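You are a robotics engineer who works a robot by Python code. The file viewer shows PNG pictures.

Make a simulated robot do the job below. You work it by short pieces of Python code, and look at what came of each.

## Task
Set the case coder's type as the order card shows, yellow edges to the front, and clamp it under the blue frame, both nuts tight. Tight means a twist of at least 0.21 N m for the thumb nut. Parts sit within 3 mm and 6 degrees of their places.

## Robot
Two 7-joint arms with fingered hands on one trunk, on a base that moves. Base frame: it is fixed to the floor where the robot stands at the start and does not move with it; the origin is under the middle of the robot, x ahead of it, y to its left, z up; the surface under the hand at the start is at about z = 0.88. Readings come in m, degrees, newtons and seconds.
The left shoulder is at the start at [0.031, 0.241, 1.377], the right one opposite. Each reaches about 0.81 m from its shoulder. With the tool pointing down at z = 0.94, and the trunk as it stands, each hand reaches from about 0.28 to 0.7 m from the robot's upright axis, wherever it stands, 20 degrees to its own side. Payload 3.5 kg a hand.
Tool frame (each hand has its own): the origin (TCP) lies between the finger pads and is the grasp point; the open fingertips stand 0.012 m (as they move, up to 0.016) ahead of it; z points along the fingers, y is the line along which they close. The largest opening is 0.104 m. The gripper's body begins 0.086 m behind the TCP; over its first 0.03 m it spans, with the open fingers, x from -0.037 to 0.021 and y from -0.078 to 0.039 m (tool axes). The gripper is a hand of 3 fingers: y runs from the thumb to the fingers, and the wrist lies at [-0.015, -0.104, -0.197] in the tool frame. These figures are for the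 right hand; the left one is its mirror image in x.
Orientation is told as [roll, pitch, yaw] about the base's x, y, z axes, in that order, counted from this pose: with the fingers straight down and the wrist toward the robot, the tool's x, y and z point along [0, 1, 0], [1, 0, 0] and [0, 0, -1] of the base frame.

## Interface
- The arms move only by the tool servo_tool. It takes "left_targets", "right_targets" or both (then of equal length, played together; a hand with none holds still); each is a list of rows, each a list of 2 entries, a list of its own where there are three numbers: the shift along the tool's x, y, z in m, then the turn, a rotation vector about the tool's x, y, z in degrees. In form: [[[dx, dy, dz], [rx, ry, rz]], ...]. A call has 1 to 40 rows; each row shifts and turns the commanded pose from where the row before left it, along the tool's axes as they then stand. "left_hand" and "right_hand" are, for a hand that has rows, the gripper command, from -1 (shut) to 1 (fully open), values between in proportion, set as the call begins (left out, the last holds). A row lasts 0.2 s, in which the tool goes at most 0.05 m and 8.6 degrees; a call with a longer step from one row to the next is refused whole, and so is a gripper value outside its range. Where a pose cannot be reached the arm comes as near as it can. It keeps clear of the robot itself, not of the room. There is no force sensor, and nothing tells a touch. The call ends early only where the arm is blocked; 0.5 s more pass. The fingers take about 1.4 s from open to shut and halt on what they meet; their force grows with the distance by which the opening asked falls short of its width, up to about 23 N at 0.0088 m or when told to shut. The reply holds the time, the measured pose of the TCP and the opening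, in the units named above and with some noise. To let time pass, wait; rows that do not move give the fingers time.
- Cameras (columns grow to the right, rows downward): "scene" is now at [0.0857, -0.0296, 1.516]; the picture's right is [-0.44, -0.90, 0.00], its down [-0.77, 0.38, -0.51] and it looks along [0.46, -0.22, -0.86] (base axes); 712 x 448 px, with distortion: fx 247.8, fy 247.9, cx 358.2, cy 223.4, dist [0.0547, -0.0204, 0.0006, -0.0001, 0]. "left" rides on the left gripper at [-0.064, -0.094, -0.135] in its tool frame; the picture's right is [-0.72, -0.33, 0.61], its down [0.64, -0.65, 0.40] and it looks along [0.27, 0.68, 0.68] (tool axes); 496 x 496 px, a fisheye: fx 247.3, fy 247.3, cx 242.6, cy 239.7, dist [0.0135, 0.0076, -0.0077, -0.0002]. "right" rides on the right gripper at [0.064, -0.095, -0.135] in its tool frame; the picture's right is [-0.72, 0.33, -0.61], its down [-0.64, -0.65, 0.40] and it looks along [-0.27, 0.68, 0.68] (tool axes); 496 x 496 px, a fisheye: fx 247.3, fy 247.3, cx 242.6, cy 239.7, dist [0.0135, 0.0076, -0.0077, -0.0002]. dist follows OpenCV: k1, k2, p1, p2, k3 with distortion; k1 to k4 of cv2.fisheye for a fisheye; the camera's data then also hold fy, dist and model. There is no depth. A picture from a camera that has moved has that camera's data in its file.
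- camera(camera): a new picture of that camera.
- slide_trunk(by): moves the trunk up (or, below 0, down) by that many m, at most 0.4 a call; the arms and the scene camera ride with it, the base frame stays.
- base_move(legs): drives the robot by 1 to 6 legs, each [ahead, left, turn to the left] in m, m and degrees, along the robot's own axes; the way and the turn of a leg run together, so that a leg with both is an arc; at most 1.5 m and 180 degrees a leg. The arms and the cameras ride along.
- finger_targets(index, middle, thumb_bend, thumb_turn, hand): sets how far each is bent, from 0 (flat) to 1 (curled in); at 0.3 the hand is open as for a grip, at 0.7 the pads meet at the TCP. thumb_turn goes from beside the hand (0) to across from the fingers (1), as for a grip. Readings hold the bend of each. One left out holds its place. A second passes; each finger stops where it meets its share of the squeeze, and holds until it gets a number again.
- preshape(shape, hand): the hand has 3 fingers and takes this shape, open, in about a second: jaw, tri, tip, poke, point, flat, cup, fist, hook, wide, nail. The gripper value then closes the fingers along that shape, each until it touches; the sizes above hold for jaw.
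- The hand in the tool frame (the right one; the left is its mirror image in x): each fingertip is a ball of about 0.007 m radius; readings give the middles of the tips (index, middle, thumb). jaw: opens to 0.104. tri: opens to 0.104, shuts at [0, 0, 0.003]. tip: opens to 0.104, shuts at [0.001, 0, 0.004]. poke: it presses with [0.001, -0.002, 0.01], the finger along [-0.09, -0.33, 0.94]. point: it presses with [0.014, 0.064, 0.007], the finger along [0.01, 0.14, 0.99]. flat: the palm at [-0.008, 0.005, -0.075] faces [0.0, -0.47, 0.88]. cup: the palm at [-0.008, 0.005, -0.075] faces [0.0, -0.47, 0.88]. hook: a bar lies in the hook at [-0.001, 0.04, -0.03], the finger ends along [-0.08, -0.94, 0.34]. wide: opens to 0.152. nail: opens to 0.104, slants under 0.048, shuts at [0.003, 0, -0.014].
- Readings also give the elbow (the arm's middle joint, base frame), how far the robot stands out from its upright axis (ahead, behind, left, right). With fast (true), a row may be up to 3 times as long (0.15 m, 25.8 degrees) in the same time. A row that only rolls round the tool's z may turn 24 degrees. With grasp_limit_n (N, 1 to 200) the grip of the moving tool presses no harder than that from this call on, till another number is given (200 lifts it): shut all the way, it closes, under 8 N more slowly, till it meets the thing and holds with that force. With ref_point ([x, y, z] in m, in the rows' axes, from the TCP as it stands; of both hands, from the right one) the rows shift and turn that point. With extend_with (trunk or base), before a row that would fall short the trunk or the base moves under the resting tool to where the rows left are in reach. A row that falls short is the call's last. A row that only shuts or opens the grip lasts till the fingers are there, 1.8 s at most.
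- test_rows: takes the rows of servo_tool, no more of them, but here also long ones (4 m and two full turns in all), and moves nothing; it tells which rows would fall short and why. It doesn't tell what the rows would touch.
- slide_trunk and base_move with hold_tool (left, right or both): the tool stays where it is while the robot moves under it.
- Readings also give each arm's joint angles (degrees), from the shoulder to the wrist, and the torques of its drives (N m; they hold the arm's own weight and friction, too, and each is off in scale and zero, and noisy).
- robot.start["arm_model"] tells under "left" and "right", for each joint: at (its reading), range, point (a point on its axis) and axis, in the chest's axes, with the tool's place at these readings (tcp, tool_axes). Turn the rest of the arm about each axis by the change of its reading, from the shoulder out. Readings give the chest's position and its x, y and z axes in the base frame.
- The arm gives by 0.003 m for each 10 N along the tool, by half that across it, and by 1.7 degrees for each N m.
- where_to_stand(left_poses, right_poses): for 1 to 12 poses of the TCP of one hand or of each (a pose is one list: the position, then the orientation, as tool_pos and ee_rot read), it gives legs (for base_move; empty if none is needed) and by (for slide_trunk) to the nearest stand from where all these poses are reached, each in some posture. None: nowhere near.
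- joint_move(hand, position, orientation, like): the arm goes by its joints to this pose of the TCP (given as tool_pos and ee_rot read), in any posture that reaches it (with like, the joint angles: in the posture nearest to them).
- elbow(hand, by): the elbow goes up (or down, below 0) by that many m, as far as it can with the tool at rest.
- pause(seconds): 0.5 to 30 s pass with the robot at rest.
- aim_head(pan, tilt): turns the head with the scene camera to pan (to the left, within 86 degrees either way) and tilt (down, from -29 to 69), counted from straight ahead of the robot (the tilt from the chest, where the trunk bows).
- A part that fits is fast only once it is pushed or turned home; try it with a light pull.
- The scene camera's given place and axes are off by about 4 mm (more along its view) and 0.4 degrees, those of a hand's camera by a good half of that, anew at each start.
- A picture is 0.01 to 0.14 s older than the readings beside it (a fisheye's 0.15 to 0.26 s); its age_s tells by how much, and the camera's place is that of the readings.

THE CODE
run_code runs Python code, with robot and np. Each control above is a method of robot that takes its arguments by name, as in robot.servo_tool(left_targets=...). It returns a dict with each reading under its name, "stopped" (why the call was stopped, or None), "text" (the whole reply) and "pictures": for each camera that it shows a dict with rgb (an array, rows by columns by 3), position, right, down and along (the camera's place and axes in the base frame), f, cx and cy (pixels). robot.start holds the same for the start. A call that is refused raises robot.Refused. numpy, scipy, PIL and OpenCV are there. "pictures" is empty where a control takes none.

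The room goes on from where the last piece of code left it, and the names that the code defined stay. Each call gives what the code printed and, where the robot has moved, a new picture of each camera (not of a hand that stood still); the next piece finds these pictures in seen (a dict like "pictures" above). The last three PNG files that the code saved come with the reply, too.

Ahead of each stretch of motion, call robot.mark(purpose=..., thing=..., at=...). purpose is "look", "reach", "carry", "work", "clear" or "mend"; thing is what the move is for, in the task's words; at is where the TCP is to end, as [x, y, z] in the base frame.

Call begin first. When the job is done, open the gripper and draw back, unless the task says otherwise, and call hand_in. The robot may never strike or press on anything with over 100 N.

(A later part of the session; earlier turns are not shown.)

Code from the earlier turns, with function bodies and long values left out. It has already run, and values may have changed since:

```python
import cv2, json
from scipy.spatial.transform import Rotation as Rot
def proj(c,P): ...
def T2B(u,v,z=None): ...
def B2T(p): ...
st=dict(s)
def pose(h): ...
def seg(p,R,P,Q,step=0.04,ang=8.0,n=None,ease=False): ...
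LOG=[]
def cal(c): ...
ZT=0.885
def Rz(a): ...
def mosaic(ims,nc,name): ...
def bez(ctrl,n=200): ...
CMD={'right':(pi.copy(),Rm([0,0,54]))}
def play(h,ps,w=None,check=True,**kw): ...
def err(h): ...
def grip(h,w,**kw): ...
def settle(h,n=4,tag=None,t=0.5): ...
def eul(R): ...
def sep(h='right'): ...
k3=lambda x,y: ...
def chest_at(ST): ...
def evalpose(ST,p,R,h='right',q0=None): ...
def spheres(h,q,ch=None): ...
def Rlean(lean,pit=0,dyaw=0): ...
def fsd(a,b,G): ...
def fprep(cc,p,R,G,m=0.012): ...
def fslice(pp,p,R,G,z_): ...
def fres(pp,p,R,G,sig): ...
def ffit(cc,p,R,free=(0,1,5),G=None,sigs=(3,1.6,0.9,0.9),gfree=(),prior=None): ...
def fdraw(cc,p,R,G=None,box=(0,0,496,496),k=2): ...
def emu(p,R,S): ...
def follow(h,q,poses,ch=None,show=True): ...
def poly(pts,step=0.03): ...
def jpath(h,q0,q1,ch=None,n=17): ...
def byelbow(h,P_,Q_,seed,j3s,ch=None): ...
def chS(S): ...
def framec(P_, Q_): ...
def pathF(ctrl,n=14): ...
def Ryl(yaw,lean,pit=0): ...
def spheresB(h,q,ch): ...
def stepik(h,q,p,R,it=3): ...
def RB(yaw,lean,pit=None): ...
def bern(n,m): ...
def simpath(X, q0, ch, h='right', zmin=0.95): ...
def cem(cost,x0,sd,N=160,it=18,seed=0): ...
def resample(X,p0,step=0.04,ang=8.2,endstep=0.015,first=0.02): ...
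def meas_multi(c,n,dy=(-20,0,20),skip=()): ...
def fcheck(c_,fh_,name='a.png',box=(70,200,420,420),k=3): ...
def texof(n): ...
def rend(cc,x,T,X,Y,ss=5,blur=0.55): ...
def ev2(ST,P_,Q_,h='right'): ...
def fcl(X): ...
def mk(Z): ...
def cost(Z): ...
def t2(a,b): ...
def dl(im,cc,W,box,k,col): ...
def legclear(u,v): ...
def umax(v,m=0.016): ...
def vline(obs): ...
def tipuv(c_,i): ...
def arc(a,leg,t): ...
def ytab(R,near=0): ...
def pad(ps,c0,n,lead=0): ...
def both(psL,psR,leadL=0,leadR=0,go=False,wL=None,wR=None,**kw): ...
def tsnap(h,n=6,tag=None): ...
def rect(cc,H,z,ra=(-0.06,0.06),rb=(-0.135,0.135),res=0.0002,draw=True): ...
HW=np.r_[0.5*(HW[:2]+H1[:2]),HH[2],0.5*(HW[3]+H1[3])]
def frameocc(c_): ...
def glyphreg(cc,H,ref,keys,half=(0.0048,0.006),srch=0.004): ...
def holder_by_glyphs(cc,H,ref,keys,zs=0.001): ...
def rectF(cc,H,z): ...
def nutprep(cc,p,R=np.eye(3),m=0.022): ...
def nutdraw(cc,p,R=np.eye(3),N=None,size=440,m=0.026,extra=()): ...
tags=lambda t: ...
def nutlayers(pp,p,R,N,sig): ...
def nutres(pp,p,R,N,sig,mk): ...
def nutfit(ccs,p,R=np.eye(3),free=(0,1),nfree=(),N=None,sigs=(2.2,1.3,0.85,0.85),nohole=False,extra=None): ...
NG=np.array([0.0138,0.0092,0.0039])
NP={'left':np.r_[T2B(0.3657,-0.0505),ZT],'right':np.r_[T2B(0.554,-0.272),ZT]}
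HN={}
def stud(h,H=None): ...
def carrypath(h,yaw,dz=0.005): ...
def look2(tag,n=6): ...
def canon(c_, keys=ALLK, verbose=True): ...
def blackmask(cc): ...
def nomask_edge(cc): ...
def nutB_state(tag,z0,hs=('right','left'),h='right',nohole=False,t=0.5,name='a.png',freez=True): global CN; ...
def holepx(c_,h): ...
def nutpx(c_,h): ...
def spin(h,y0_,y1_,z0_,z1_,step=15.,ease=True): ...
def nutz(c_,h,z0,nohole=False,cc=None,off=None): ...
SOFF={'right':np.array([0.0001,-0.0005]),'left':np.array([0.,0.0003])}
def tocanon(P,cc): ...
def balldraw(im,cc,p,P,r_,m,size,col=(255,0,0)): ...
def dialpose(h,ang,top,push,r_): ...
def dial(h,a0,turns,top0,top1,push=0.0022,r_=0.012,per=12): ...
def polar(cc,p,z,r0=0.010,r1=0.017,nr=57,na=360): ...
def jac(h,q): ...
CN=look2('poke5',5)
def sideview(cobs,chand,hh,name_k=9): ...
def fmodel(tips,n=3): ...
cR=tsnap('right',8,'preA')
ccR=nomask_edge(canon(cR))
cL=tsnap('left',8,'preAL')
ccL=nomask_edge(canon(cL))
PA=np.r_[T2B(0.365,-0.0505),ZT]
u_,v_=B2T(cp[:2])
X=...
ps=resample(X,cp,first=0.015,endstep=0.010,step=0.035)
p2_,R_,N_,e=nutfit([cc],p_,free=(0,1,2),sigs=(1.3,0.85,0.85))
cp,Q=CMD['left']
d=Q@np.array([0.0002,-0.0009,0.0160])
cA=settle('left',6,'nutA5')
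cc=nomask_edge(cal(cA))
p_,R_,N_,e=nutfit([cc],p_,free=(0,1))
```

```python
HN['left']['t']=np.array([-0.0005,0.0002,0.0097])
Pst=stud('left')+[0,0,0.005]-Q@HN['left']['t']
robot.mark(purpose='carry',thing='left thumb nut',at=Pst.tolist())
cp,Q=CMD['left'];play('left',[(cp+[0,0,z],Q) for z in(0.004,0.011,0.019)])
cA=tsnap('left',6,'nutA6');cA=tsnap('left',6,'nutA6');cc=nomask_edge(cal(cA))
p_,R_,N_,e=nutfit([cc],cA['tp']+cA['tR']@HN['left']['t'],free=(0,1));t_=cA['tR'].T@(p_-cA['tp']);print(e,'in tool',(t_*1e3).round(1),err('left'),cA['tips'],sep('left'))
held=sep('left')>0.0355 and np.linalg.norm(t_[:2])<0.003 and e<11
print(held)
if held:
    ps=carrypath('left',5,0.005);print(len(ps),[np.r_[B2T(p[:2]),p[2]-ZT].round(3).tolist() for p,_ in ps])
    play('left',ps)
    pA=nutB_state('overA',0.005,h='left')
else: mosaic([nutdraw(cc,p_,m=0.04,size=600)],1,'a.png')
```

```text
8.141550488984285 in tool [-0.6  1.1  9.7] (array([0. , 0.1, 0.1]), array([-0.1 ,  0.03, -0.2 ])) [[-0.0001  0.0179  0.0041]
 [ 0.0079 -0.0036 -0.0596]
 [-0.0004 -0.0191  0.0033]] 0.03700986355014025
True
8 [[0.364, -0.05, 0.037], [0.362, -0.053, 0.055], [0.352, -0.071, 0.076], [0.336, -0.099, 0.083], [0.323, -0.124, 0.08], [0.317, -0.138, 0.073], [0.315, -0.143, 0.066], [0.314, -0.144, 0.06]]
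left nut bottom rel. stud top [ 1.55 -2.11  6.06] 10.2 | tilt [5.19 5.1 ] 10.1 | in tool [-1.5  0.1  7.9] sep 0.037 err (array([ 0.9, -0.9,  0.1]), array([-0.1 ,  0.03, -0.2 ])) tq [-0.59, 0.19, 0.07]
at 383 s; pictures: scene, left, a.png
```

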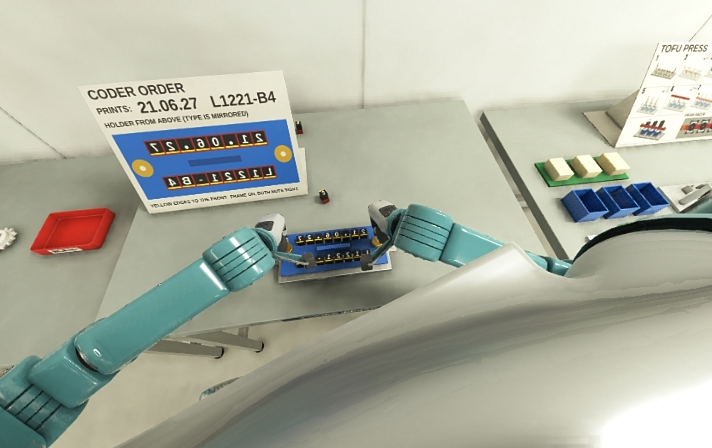

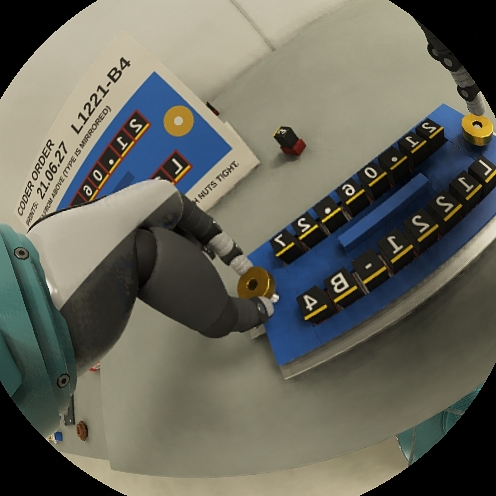

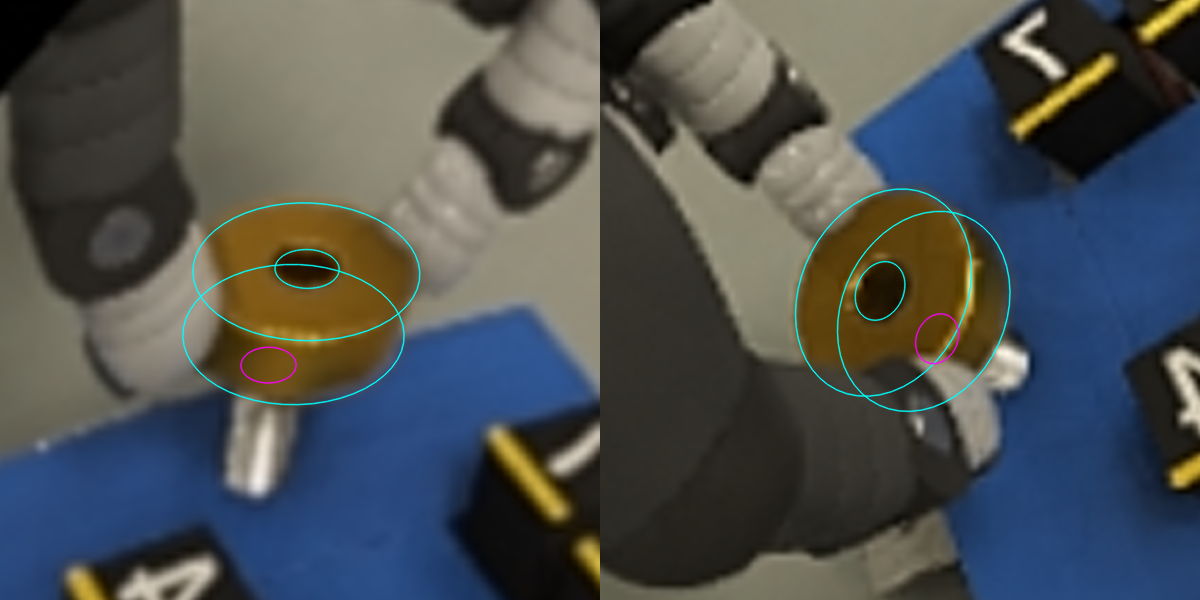

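```python
Rh=Rz(HW[3]);cc=nomask_edge(canon(CN['left']));c0=CN['left']
pn=tocanon(c0['tp']+c0['tR']@np.array([-0.0006,0.0011,0.0097]),cc);pn,_,_,e=nutfit([cc],pn,free=(0,1),sigs=(1.3,0.85));o1=Rh.T@(pn-stud('left'));print((o1*1e3).round(2),e)
o2=Rh.T@(pA-stud('left'));o=0.35*o1+0.65*o2
cp,Q=CMD['left'];d=Rh@(np.r_[SOFF['left'],0.0015]-o);print(d)
play('left',[(cp+d*[1,1,0.5],Q),(cp+d,Q)])
pA=nutB_state('overA2',0.0015,h='left')
cc=nomask_edge(canon(CN['left']));c0=CN['left']
pn=tocanon(c0['tp']+c0['tR']@np.array([-0.0006,0.0011,0.0097]),cc);pn,_,_,e=nutfit([cc],pn,free=(0,1),sigs=(1.3,0.85));o1=Rh.T@(pn-stud('left'));print((o1*1e3).round(2),e)
```

```text
left holder [-0.15  0.73  0.86  0.08] 16 0.13
[ 2.6  -1.42  4.24] 9.507258279803764
[-0.00106758  0.00269448 -0.0039219 ]
left nut bottom rel. stud top [0.14 0.27 2.83] 10.7 | tilt [5.42 3.99] 10.7 | in tool [-1.3  0.2  8.2] sep 0.037 err (array([1.1, 0.1, 0.8]), array([-0.1 ,  0.03, -0.2 ])) tq [-0.59, 0.18, 0.09]
  left holder [-0.42  1.79  0.62  0.03] 16 0.13
[0.94 0.89 1.29] 9.993597921598495
at 384 s; pictures: scene, left, a.png
```

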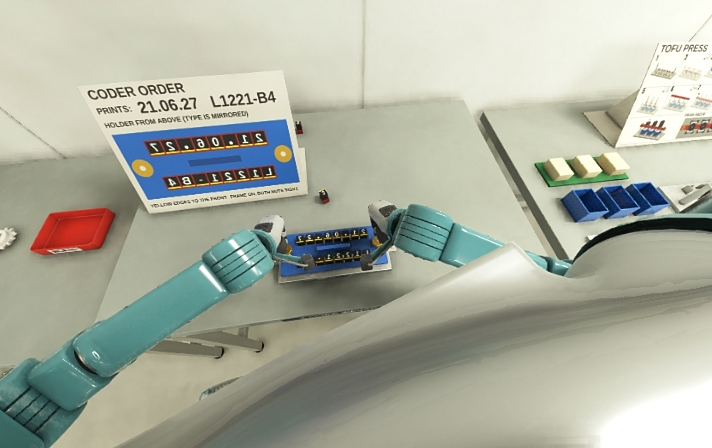

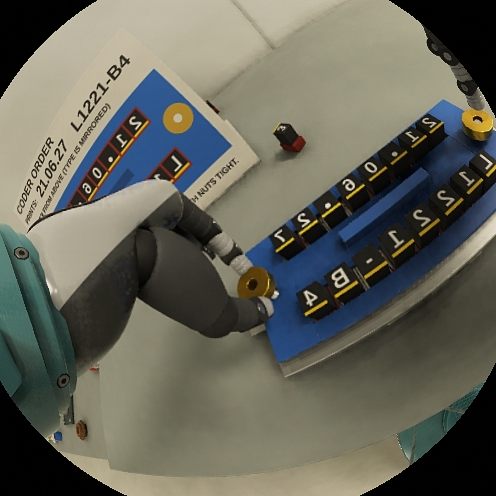

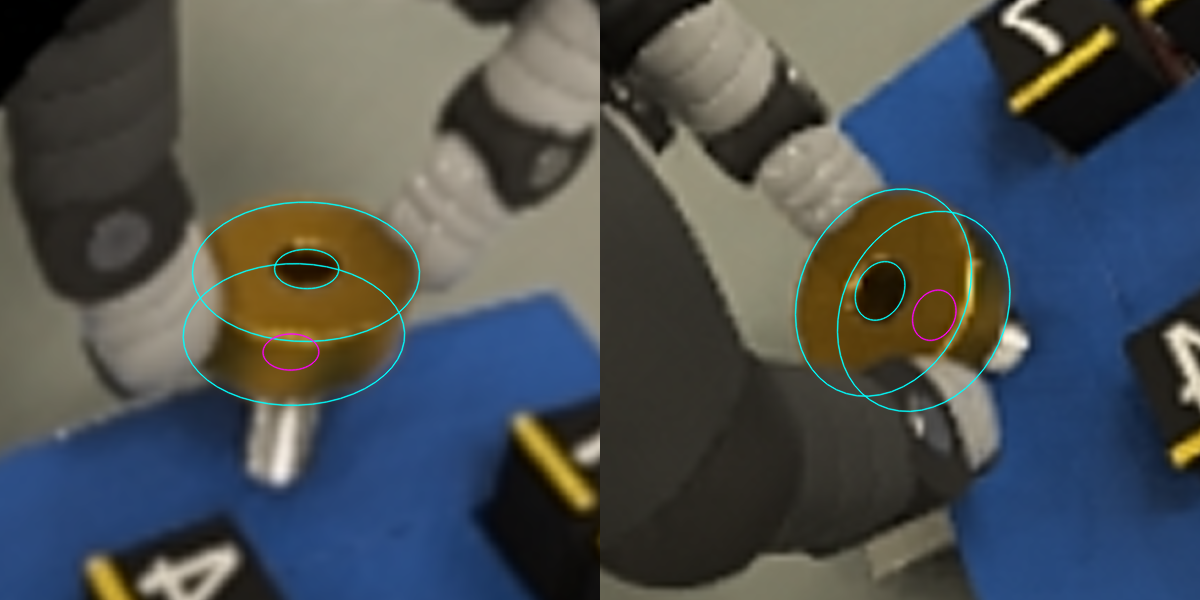

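```python
cp,Q=CMD['left'];d=Rh@np.array([-0.0003,-0.0001,-0.0062])
play('left',[(cp+d*a,Q) for a in(0.35,0.7,1)])
pA=nutB_state('onA',-0.0035,h='left')
def ownfit(h,c0,t,nohole=False):
    cc=nomask_edge(cal(c0));pn,_,_,e=nutfit([cc],c0['tp']+c0['tR']@np.array(t),free=(0,1),sigs=(1.3,0.85),nohole=nohole);return (c0['tR'].T@(pn-c0['tp'])*1e3).round(2),round(e,1)
print(ownfit('left',CN['left'],[-0.0006,0.0011,0.0097]),CN['left']['tips'],st['left_joint torques'])
```

```text
left nut bottom rel. stud top [-0.7   0.34  0.31] 11.0 | tilt [3.79 0.67] 11.0 | in tool [-0.9 -0.4  6.6] sep 0.037 err (array([ 1.2, -1.7,  3.2]), array([-0.24, -0.14, -0.2 ])) tq [-0.22, 0.08, 0.05]
(array([0.42, 1.38, 9.7 ]), np.float64(10.3)) [[-0.0001  0.0179  0.0041]
 [ 0.0079 -0.0036 -0.0596]
 [-0.0004 -0.0191  0.0033]] [7.6, -1.69, 3.29, 2.77, -0.22, 0.08, 0.05]
at 385 s; pictures: scene, left, a.png
```

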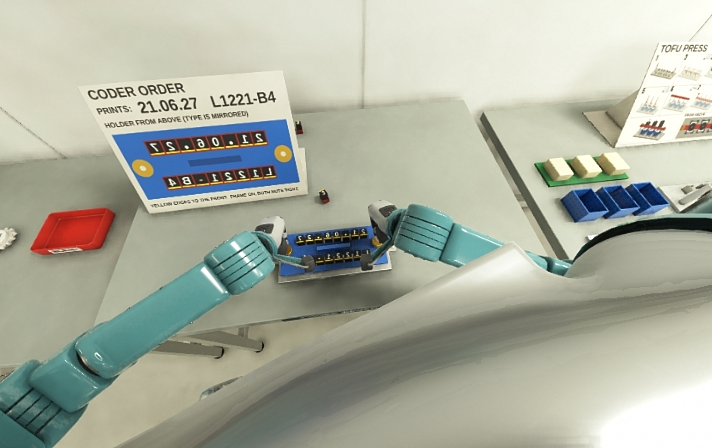

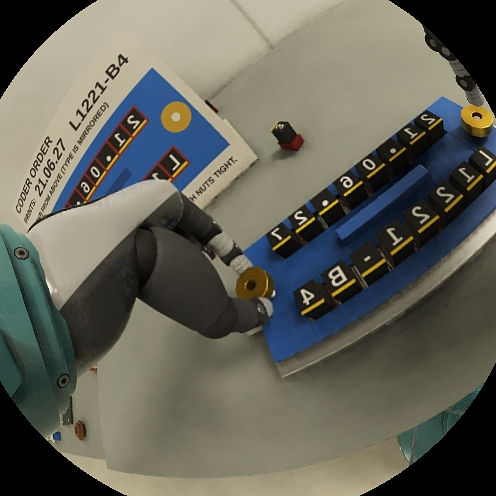

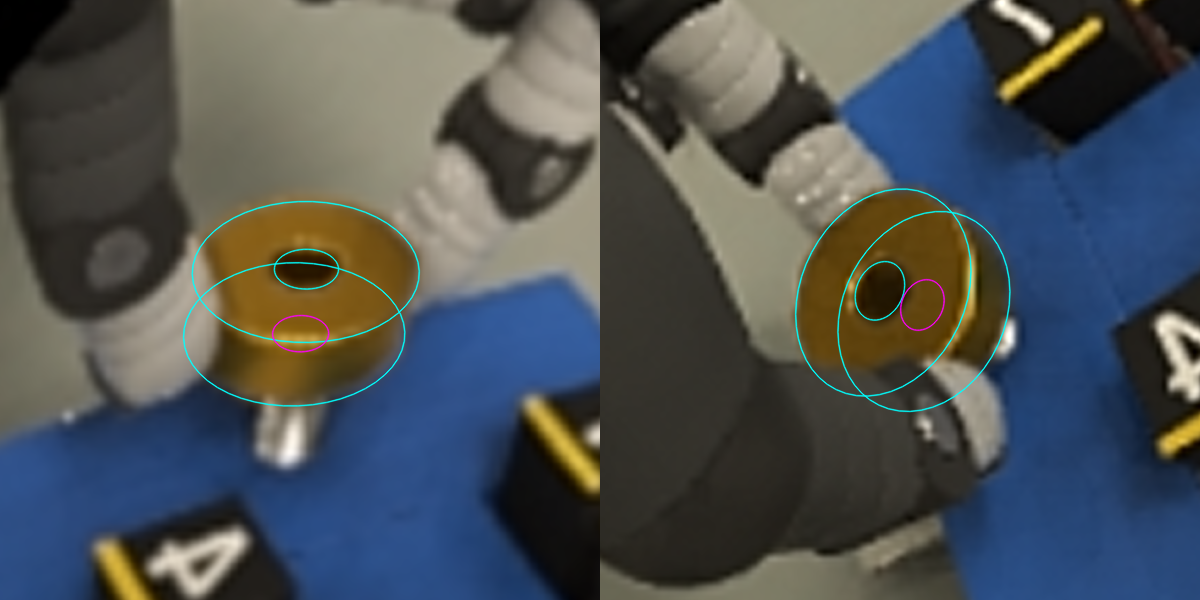

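```python
def studdraw(cc,P,r=0.0035,z0=-0.0164,m=0.02,size=400,nut=None):
    t=np.linspace(0,6.283,50);ce=proj(cc,P+[0,0,-0.004]).ravel();hs=cc['f']*m/np.linalg.norm(P-cc['position']);k=size/2/hs;Mx=np.array([[k,0,size/2-ce[0]*k],[0,k,size/2-ce[1]*k]]);im=cv2.warpAffine(np.clip(cc['rgb'].astype(float)**0.85*2.3,0,255).astype(np.uint8),Mx,(size,size),flags=cv2.INTER_CUBIC)
    L=[(np.c_[r*np.cos(t),r*np.sin(t),0*t+z]+P,(255,0,255)) for z in(0,z0)]
    if nut is not None: L+=[(np.c_[r_*np.cos(t),r_*np.sin(t),0*t+z_]+nut,(0,255,255)) for r_,z_ in((NG[0],0),(NG[0],NG[1]),(NG[2],NG[1]))]
    for W,col in L: cv2.polylines(im,[((proj(cc,W)@Mx[:,:2].T+Mx[:,2])*16).astype(np.int32)],True,col,1,cv2.LINE_AA,4)
    return im
byt=lambda t:[c for c in LOG if c['tag']==t][-1]
S_=stud('left')+Rh@np.r_[SOFF['left'],0]
ims=[]
for t in['preA','nutA4','nutA5','preAL']:
    ims.append(studdraw(nomask_edge(canon(byt(t))),S_))
CN=look2('onA2',10) if False else {'right':tsnap('right',12,'onA2R'),'left':tsnap('left',12,'onA2L')}
ccs=[nomask_edge(canon(CN[k])) for k in('right','left')]
p_,_,_,e=nutfit(ccs,pA,free=(0,1,2),sigs=(1.0,0.85));print((Rh.T@(p_-stud('left'))*1e3).round(2),e)
for cc in ccs: ims.append(studdraw(cc,S_,nut=p_,m=0.025))
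mosaic(ims,3,'a.png')
```

```text
right holder [0.23 0.66 0.45 0.06] 16 0.09
  left holder [-0.21  1.28  0.27 -0.16] 4 0.0
  left holder [-1.85  0.93  0.68 -0.26] 3 0.01
  left holder [-1.66  0.86  0.85  0.05] 16 0.15
  right holder [0.24 0.65 0.25 0.08] 16 0.1
  left holder [-0.2   0.28  0.92  0.09] 16 0.14
[-0.71  0.33  0.31] 10.805680379582762
at 385 s; pictures: a.png
```

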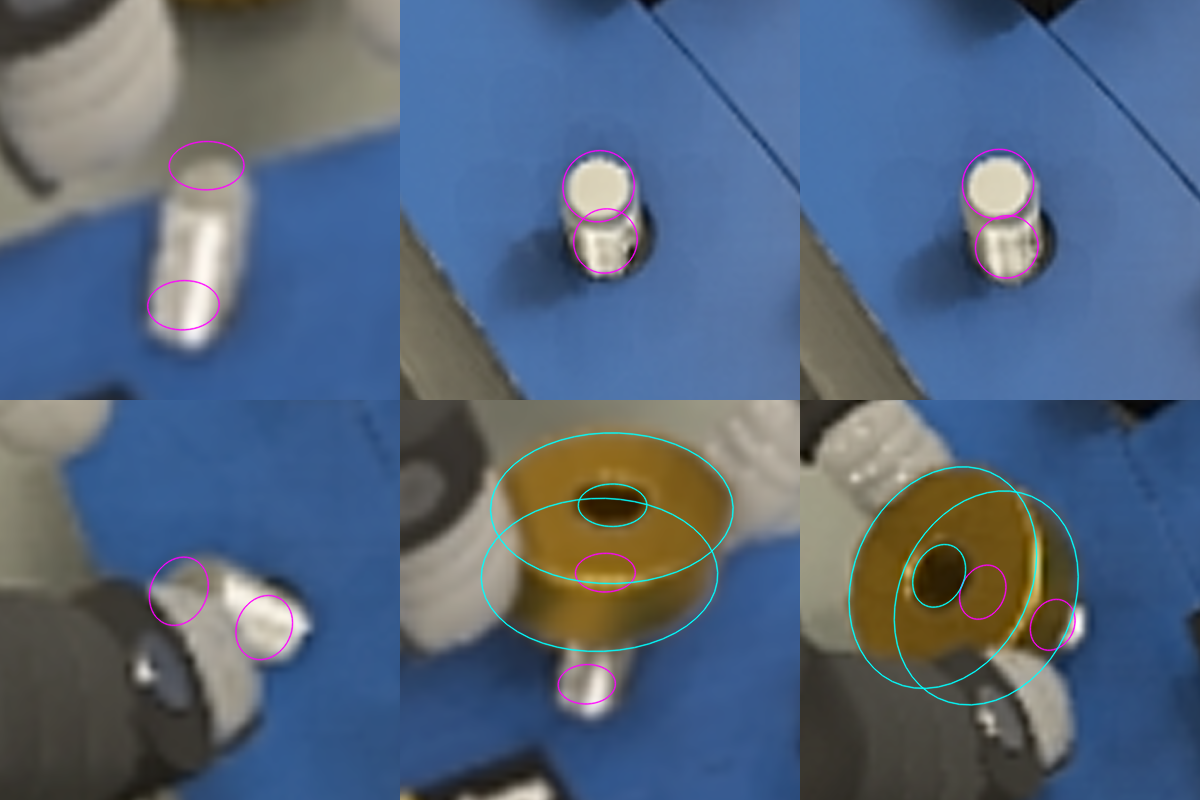

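```python
for t in['overAL','overA2L','onAL','onA2L']:
    c0=byt(t);cc=nomask_edge(canon(c0,verbose=False));tp=tocanon(c0['tp'],cc)
    t0=np.array([-0.0006,0.0011,0.0097])
    pn=tocanon(c0['tp']+c0['tR']@t0,cc)
    r5=nutfit([cc],pn,free=(0,1,3,4),sigs=(1.3,0.85,0.85))
    print(t,'tcp',(Rh.T@(tp-stud('left'))*1e3).round(2),'cmd',(Rh.T@(c0['cmd'][0]-stud('left'))*1e3).round(2) if 'cmd' in c0 else None,'nut pred',(Rh.T@(pn-stud('left'))*1e3).round(2),'fit',(Rh.T@(r5[0]-stud('left'))*1e3).round(2),eul(Rh.T@r5[1]@Rh)[:2],round(r5[3],1),eul(Rh.T@c0['tR']@Ryl(5,0).T@Rh))
print((Rh.T@(CMD['left'][0]-stud('left'))*1e3).round(2))
# raw crops in the hand's own picture: has the nut moved in the fingers?
ims=[cv2.resize(np.clip(byt(t)['rgb'][255:325,222:292].astype(float)**0.85*2.5,0,255).astype(np.uint8),None,fx=7,fy=7,interpolation=cv2.INTER_CUBIC) for t in['nutA6','overA2L','onA2L']]
for im in ims:
    for k in range(0,490,70): im[k,:,2]=160;im[:,k,2]=160
mosaic(ims,3,'a.png')
```

```text
overAL tcp [ 1.44 -0.74 13.94] cmd None nut pred [ 2.59 -1.27  4.24] fit [ 2.56 -0.66  4.24] [5.94 0.36] 9.4 [-0.1  -0.01 -0.2 ]
overA2L tcp [-0.14  1.52 10.98] cmd None nut pred [1.01 1.   1.29] fit [1.07 1.83 1.29] [ 7.18 -0.39] 9.9 [-0.1  -0.01 -0.2 ]
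onAL tcp [-0.31  1.11  6.88] cmd None nut pred [ 0.87  0.57 -2.81] fit [ 1.78  2.17 -2.81] [ 3.83 -4.7 ] 10.2 [-0.18 -0.22 -0.2 ]
onA2L tcp [-0.31  1.11  6.88] cmd None nut pred [ 0.87  0.57 -2.81] fit [ 1.8   2.17 -2.81] [ 3.78 -4.75] 10.1 [-0.18 -0.22 -0.2 ]
[-2.46  2.55  4.58]
at 385 s; pictures: a.png
```

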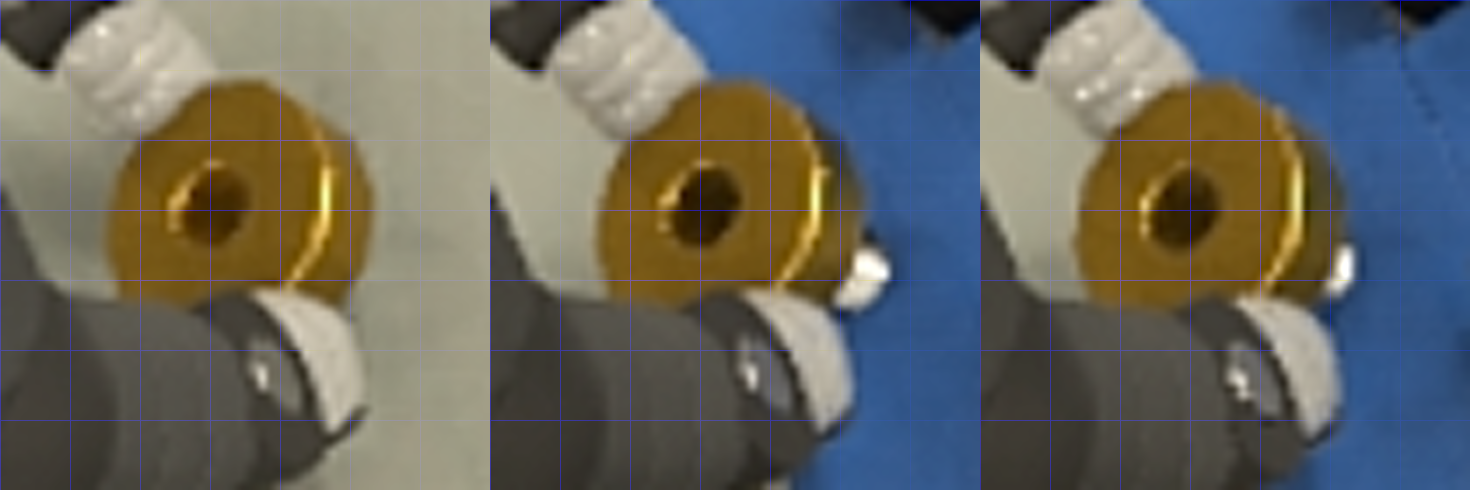

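```python
cp,Q=CMD['left']
W=[(0.0002,-0.0003,0.0022),(0.0007,-0.0011,0.0027),(0.0007,-0.0011,0.0013),(0.0007,-0.0011,-0.0002)]
play('left',[(cp+Rh@np.array(w),Q) for w in W])
def stateA(tag,z0):
    global pA
    pA=nutB_state(tag,z0,h='left');c0=CN['left'];cc=nomask_edge(canon(c0,verbose=False));tp=tocanon(c0['tp'],cc)
    print('tcp',(Rh.T@(tp-stud('left'))*1e3).round(2),'cmd',(Rh.T@(CMD['left'][0]-stud('left'))*1e3).round(2),st['left_joint torques'],ownfit('left',c0,[-0.0006,0.0011,0.0097]))
    mosaic([studdraw(nomask_edge(canon(CN[k],verbose=False)),S_,nut=pA,m=0.028,size=600) for k in('right','left')],2,'a.png')
stateA('onA3',-0.002)
```

```text
left nut bottom rel. stud top [-0.39 -1.56 -0.22] 10.5 | tilt [12.7   0.88] 10.5 | in tool [-1.2 -0.   5.8] sep 0.0371 err (array([-0.2, -1.3,  3.4]), array([-0.22, -0.05, -0.2 ])) tq [-0.28, 0.01, 0.04]
tcp [-0.39 -0.41  5.63] cmd [-1.76  1.45  4.38] [7.95, -1.79, 3.62, 3.28, -0.28, 0.01, 0.04] (array([0.23, 2.23, 9.7 ]), np.float64(9.6))
at 387 s; pictures: scene, a.png
```

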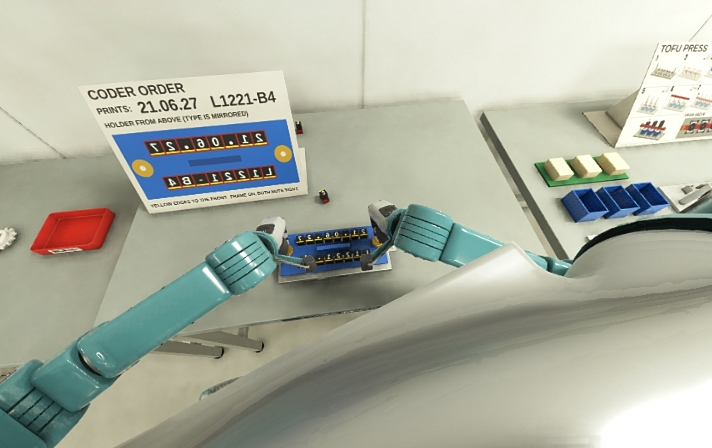

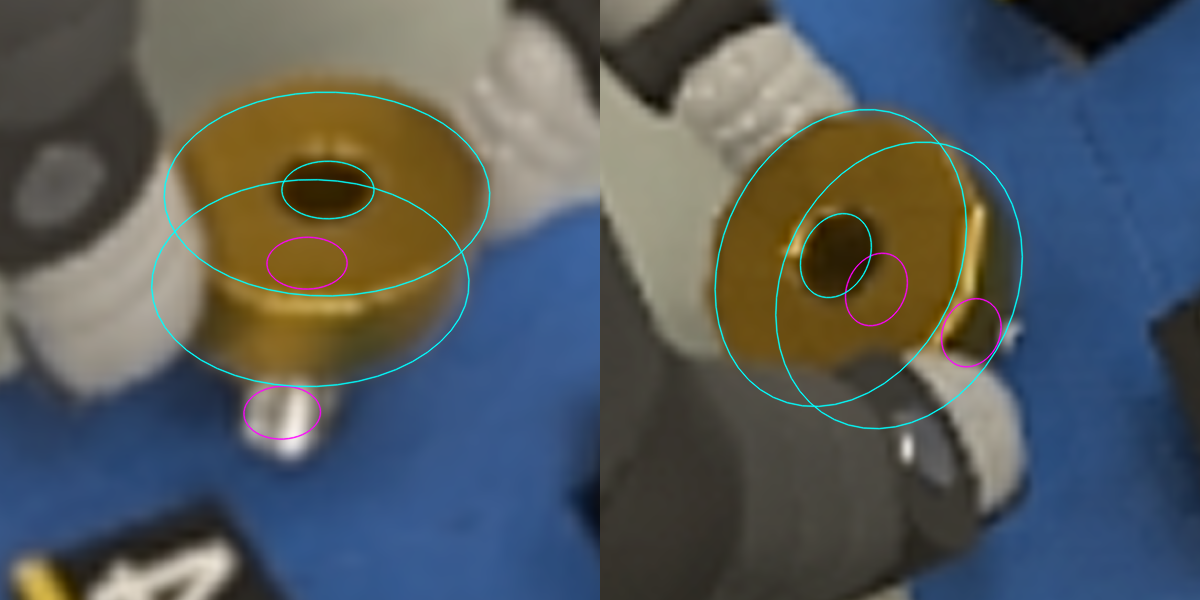

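```python
ims=[];info=[]
for c_ in LOG:
    if 'tp' not in c_ or c_['cam']=='scene' or not c_['tag']: continue
    if abs(c_['tp'][2]-ZT)>0.1: continue
    info.append(c_)
def cand(c_,h):
    cc=cal(c_);P=stud(h);d=P-cc['position'];uv=proj(cc,P).ravel();return np.linalg.norm(d),np.degrees(np.arcsin(-d[2]/np.linalg.norm(d))),uv
for t in['low7','in7','lowdot','indot','low2a','in2a','lowf2','inf2','high1r','low1r','in1r','frameH','frameH2','frameH3','frameHL3','overstudL','overstudR']:
    c_=byt(t);print(t,c_['base'] if 'base' in c_ else None,[(round(a,3),round(b),uv.round()) for a,b,uv in(cand(c_,'left'),cand(c_,'right'))])
def crop(c_,uv,r=22,k=9):
    x,y=np.round(uv).astype(int);im=np.pad(c_['rgb'],((r,r),(r,r),(0,0)))[y:y+2*r,x:x+2*r];return cv2.resize(im,None,fx=k,fy=k,interpolation=cv2.INTER_LANCZOS4)
ims=[]
for t,h in[('frameH','left'),('frameH3','left'),('frameH3','right'),('frameHL','left'),('frameHL3','left'),('nutA1','left'),('nutA4','left'),('nutA5','left'),('nutA6','left')]:
    c_=byt(t);uv=cand(c_,h)[2]
    if (uv>0).all() and (uv<496).all(): ims.append(crop(c_,uv));print(t,h)
mosaic(ims,3,'a.png')
```

```text
low7 [-0.0124, 0.0497, 8.3] [(np.float64(0.16), 64, array([170., 298.])), (np.float64(0.292), 29, array([347., 404.]))]
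in7 None [(np.float64(0.148), 61, array([181., 290.])), (np.float64(0.285), 27, array([358., 404.]))]
lowdot [-0.0124, 0.0497, 8.3] [(np.float64(0.275), 32, array([333., 339.])), (np.float64(0.188), 50, array([162., 198.]))]
indot None [(np.float64(0.268), 29, array([344., 339.])), (np.float64(0.178), 47, array([170., 188.]))]
low2a [-0.0124, 0.0497, 8.3] [(np.float64(0.219), 41, array([281., 301.])), (np.float64(0.211), 43, array([ 83., 132.]))]
in2a None [(np.float64(0.213), 38, array([291., 293.])), (np.float64(0.206), 39, array([ 89., 116.]))]
lowf2 [-0.1339, -0.2549, -1.2] [(np.float64(0.173), 56, array([415., 513.])), (np.float64(0.195), 47, array([271., 238.]))]
inf2 None [(np.float64(0.158), 53, array([412., 527.])), (np.float64(0.183), 44, array([258., 229.]))]
high1r [-0.1339, -0.2549, -1.2] [(np.float64(0.208), 54, array([ 28., 185.])), (np.float64(0.212), 53, array([241., 361.]))]
low1r [-0.1339, -0.2549, -1.2] [(np.float64(0.189), 50, array([ 24., 170.])), (np.float64(0.193), 49, array([263., 359.]))]
in1r None [(np.float64(0.18), 47, array([ 26., 153.])), (np.float64(0.182), 46, array([276., 358.]))]
frameH [-0.1339, -0.2549, -1.2] [(np.float64(0.264), 38, array([252., 216.])), (np.float64(0.174), 69, array([145., 427.]))]
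frameH2 [-0.1339, -0.2549, -1.2] [(np.float64(0.256), 36, array([259., 211.])), (np.float64(0.164), 68, array([149., 431.]))]
frameH3 [-0.1339, -0.2549, -1.2] [(np.float64(0.248), 33, array([270., 203.])), (np.float64(0.149), 65, array([160., 438.]))]
frameHL3 None [(np.float64(0.198), 66, array([418., 237.])), (np.float64(0.336), 33, array([500.,  84.]))]
overstudL None [(np.float64(0.191), 53, array([263., 293.])), (np.float64(0.227), 42, array([476., 128.]))]
overstudR [-0.1339, -0.2549, -1.2] [(np.float64(0.321), 28, array([352., 403.])), (np.float64(0.186), 54, array([215., 292.]))]
frameH left
frameH3 left
frameH3 right
frameHL left
frameHL3 left
nutA1 left
nutA4 left
nutA5 left
nutA6 left
at 387 s; pictures: a.png
```

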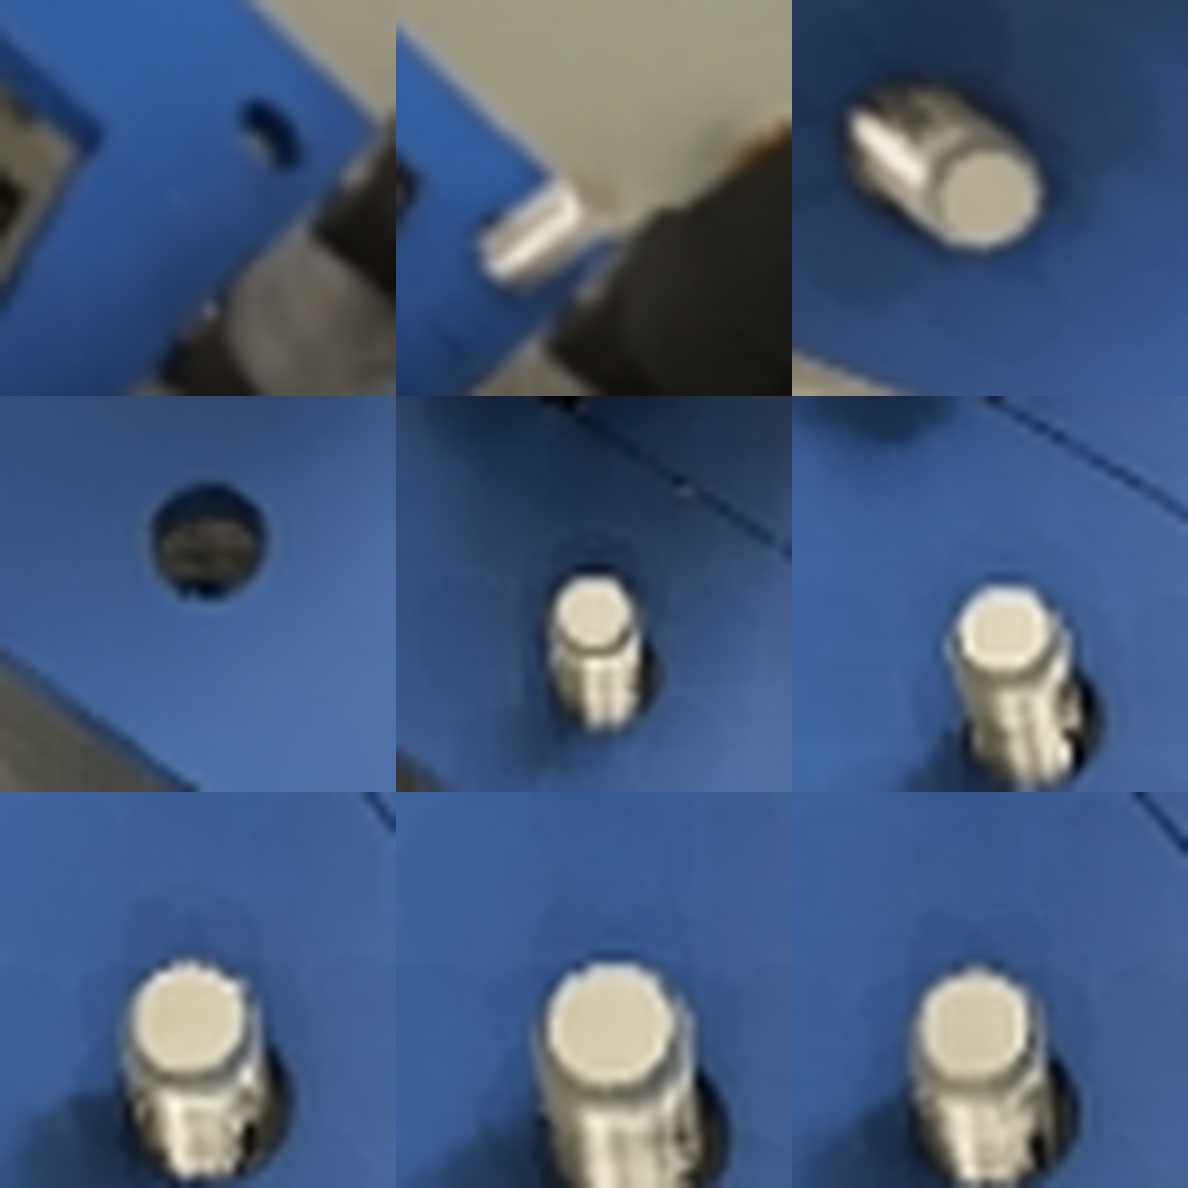

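```python
def rectP(cc,P,m=0.010,n=300,gain=True):
    a=np.linspace(m,-m,n);A,B=np.meshgrid(a,a,indexing='ij');W=P+A[...,None]*Rh[:,0]+B[...,None]*Rh[:,1];uv=proj(cc,W).astype(np.float32)
    im=cv2.remap(cc['rgb'],uv[...,0],uv[...,1],cv2.INTER_LANCZOS4).copy()
    cv2.circle(im,(n*4-4,n*4-4),int(0.0032/m*n*4),(255,0,255),1,cv2.LINE_AA,3);return im
ims=[]
for t,h in[('low7','left'),('in7','left'),('high1r','left'),('low1r','left'),('in1r','left'),('frameHL3','left'),('nutA1','left'),('preA','left'),('lowf2','right'),('inf2','right'),('frameH3','right'),('overstudL','right')]:
    try:
        cc=canon(byt(t));P=stud(h)+Rh@np.r_[SOFF[h],0];im=rectP(cc,P);d=Rh.T@(P-cc['position']);cv2.putText(im,t+' %.2f %.2f'%(d[0]/-d[2],d[1]/-d[2]),(4,16),0,0.5,(0,255,0));ims.append(im)
    except Exception as e: print(t,e)
mosaic(ims,4,'a.png')
```

```text
right holder [-0.4   1.32  0.74 -0.01] 11 0.09
  right holder [-1.    1.37 -2.06 -0.32] 12 0.48
  right holder [ 0.09 -0.06  0.27  0.01] 14 0.0
  right holder [-0.12  0.34  0.96  0.03] 14 0.0
  right holder [-0.45  1.72  0.81  0.2 ] 15 0.13
  left holder [-0.15  0.89  0.65 -0.01] 7 0.11
  left holder [-1.07  1.67  0.39  0.1 ] 10 0.12
  right holder [0.23 0.66 0.45 0.06] 16 0.09
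  left holder [0.35 1.38 0.98 0.17] 12 0.1
  left holder [ 0.55  1.34 -0.23  0.39] 13 0.12
  right holder [-0.59  0.61  2.27  0.21] 10 0.0
  left holder [-0.85  1.41  0.8   0.03] 16 0.13
at 387 s; pictures: a.png
```

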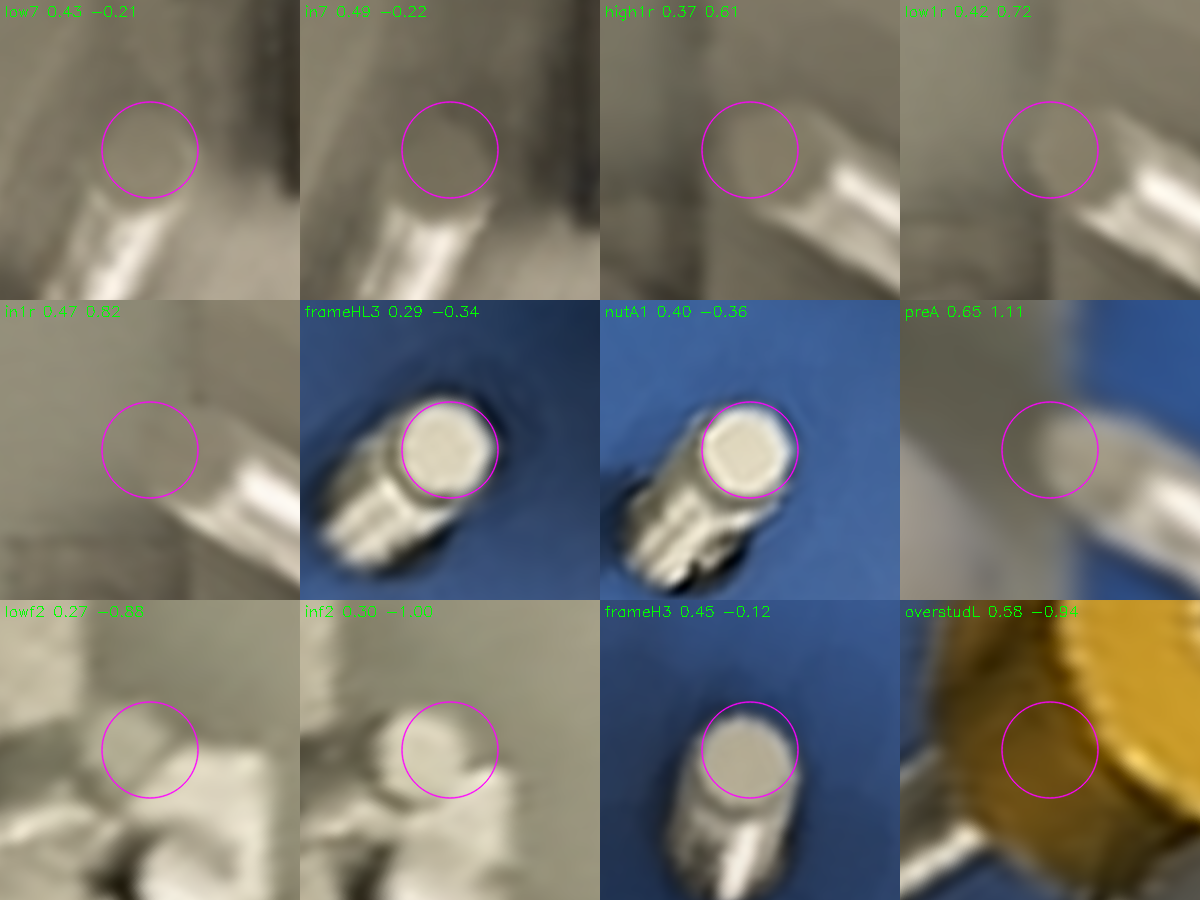

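```python
SA=stud('left')+Rh@np.array([0.00065,0.0001,-0.0015]);SB=stud('right')+Rh@np.array([0.0002,-0.0005,-0.0015])
robot.mark(purpose='mend',thing='left thumb nut',at=(SA+[0,0,0.012]).tolist())
cp,Q=CMD['left'];play('left',[(cp+[0,0,z],Q) for z in(0.003,0.0058)])
CN=look2('upA',8);ccs=[nomask_edge(canon(CN[k])) for k in('right','left')];c0=CN['left'];tp=tocanon(c0['tp'],ccs[1])
print('tcp',(Rh.T@(tp-SA)*1e3).round(2),'cmd',(Rh.T@(CMD['left'][0]-SA)*1e3).round(2),st['left_joint torques'],c0['tips'])
pn=tocanon(c0['tp']+c0['tR']@np.array([-0.0006,0.0011,0.0097]),ccs[1])
for cs,fr in((ccs,(0,1,2,3,4)),(ccs,(0,1,3,4)),(ccs[1:],(0,1,3,4)),(ccs[:1],(0,1,3,4))):
    r5=nutfit(cs,pn,free=fr,sigs=(1.6,1.0,0.85,0.85));print((Rh.T@(r5[0]-SA)*1e3).round(2),eul(Rh.T@r5[1]@Rh)[:2],round(r5[3],1))
r5=nutfit(ccs,pn,free=(0,1,2,3,4),sigs=(1.6,1.0,0.85,0.85))
mosaic([nutdraw(cc,r5[0],r5[1],m=0.028,size=600,extra=[(SA,0.0032)]) for cc in ccs],2,'a.png')
ims=[cv2.resize(np.clip(byt(t)['rgb'][255:325,222:292].astype(float)**0.85*2.5,0,255).astype(np.uint8),None,fx=7,fy=7,interpolation=cv2.INTER_CUBIC) for t in['nutA5','overA2L','upAL']]
for im in ims:
    for k in range(0,490,70): im[k,:,2]=160;im[:,k,2]=160
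mosaic(ims,3,'b.png')
```

```text
right holder [0.29 0.61 0.22 0.07] 16 0.07
  left holder [-0.9   1.81  1.25  0.09] 16 0.13
tcp [-0.13 -0.11 11.45] cmd [-2.41  1.35 11.68] [8.61, -2.71, 4.5, 4.26, -0.57, 0.2, 0.1] [[-0.0001  0.0192  0.0041]
 [ 0.0092 -0.0033 -0.0538]
 [-0.0002 -0.0199  0.0033]]
[-0.39 -0.05  4.79] [ 6.35 -1.56] 11.0
[2.41 1.25 1.75] [ 4.22 -7.63] 11.5
[2.19 0.84 1.75] [ 3.21 -7.69] 10.0
[2.17 3.92 1.75] [6.44 0.55] 10.7
at 388 s; pictures: scene, left, a.png, b.png
```

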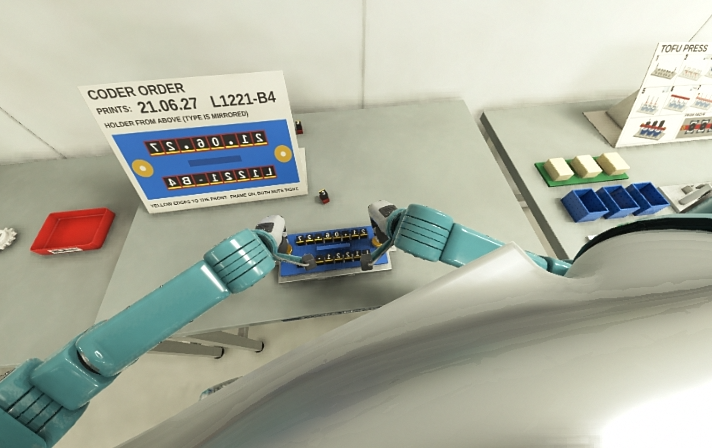

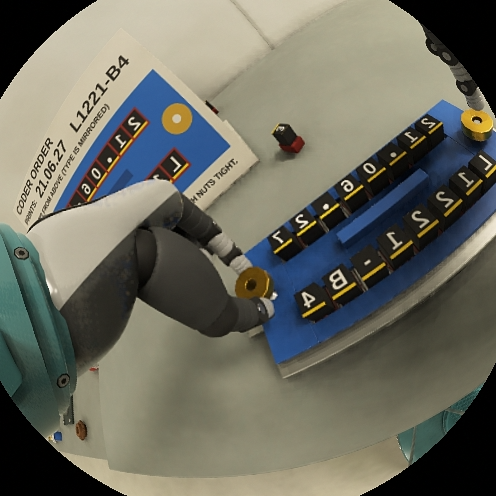

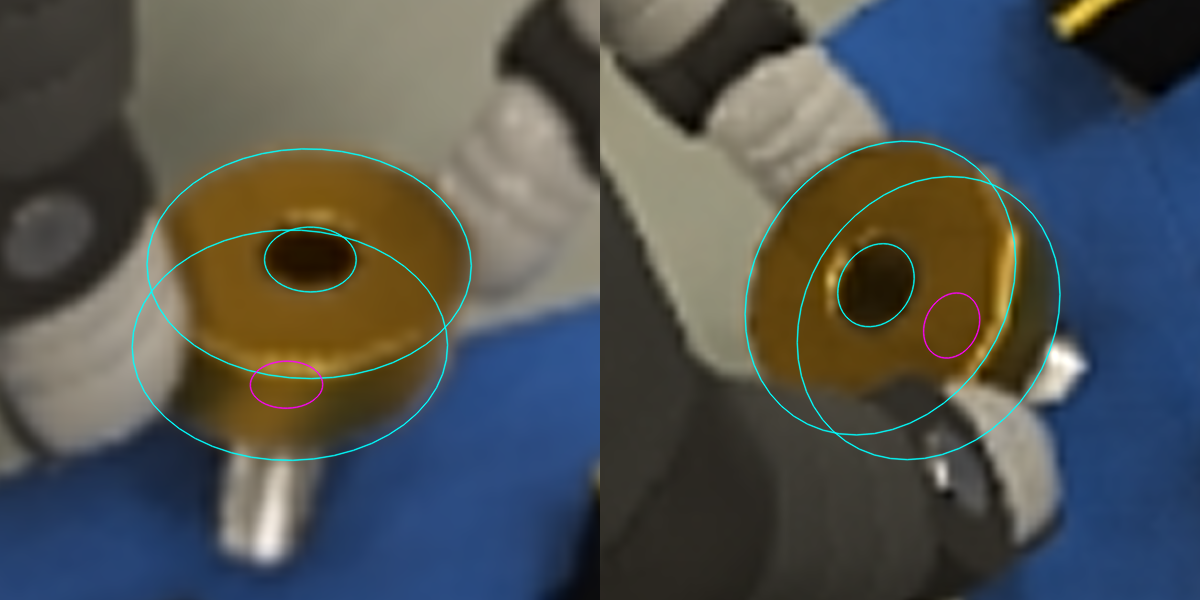

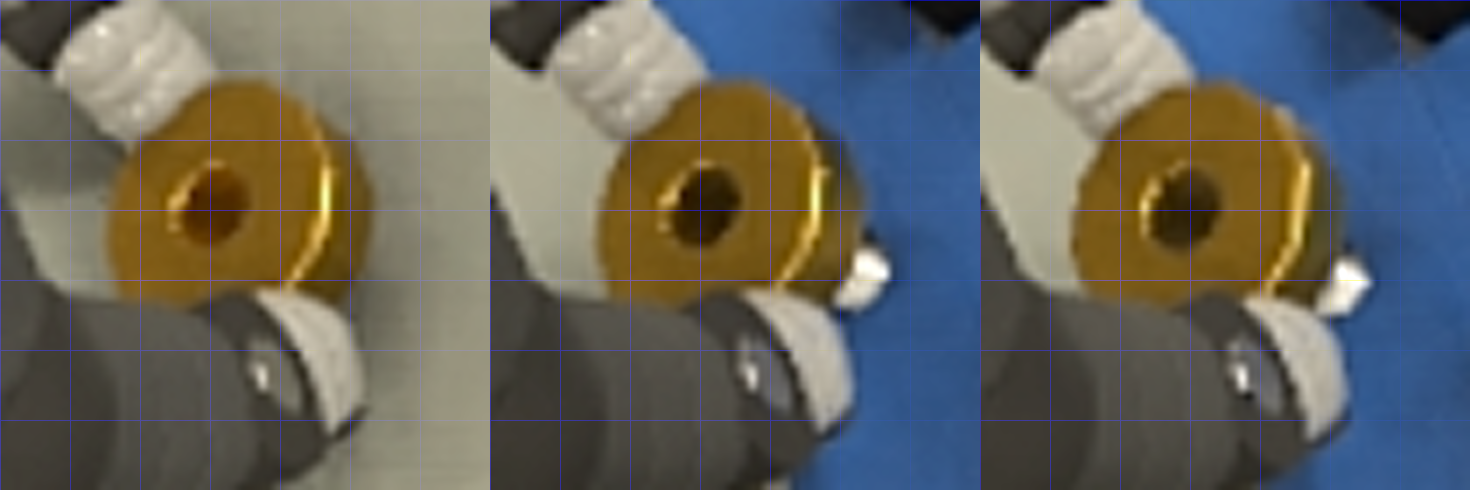

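```python
cp,Q=CMD['left'];tb=r5[0]-r5[1][:,2]*0.0018   # real bottom centre (canon)
piv=cp+(tb-tp)
Ql=Rot.from_rotvec(Q[:,1]*np.radians(-5.5)).as_matrix()
p1=piv+Ql@(cp-piv)+Rh@np.array([0.0006,0.0,-0.0015])
play('left',seg(cp,Q,p1,Ql@Q,n=2))
def stateA(tag,z0,name='a.png',h='left'):
    global CN,r5,tp
    S0=SA if h=='left' else SB
    CN=look2(tag,8);ccs=[nomask_edge(canon(CN[k],verbose=False)) for k in('right','left')];c0=CN[h];tp=tocanon(c0['tp'],ccs[h=='left'])
    best=min((nutfit(ccs,S0+[0,0,z0+0.0018+dz],free=(0,1,2)) for dz in(-0.003,0,0.003)),key=lambda r:r[3])
    r5=nutfit(ccs,best[0],free=(0,1,2,3,4),sigs=(1.0,0.85,0.85));top=r5[0]+r5[1][:,2]*NG[1]
    print('level fit bottom',(Rh.T@(best[0]-S0)*1e3-[0,0,1.8]).round(2),'| top',(Rh.T@(top-S0)*1e3).round(2),'tilt',eul(Rh.T@r5[1]@Rh)[:2],round(r5[3],1))
    print('tcp',(Rh.T@(tp-S0)*1e3).round(2),'cmd',(Rh.T@(CMD[h][0]-S0)*1e3).round(2),st[h+'_joint torques'],c0['tips'][[0,2]].tolist())
    mosaic([nutdraw(cc,best[0],m=0.028,size=600,extra=[(S0,0.0032)]) for cc in ccs],2,name)
stateA('upA2',0.0015)
```

```text
level fit bottom [-0.25  0.28  1.91] | top [-0.29  0.3  12.86] tilt [-0.3 -1.9] 10.7
tcp [-0.19  0.72 10.56] cmd [-1.88  2.16 10.17] [8.6, -2.43, 4.47, 4.27, -0.56, 0.23, 0.07] [[-0.0001, 0.0192, 0.0041], [-0.0002, -0.0199, 0.0033]]
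at 389 s; pictures: scene, left, a.png
```

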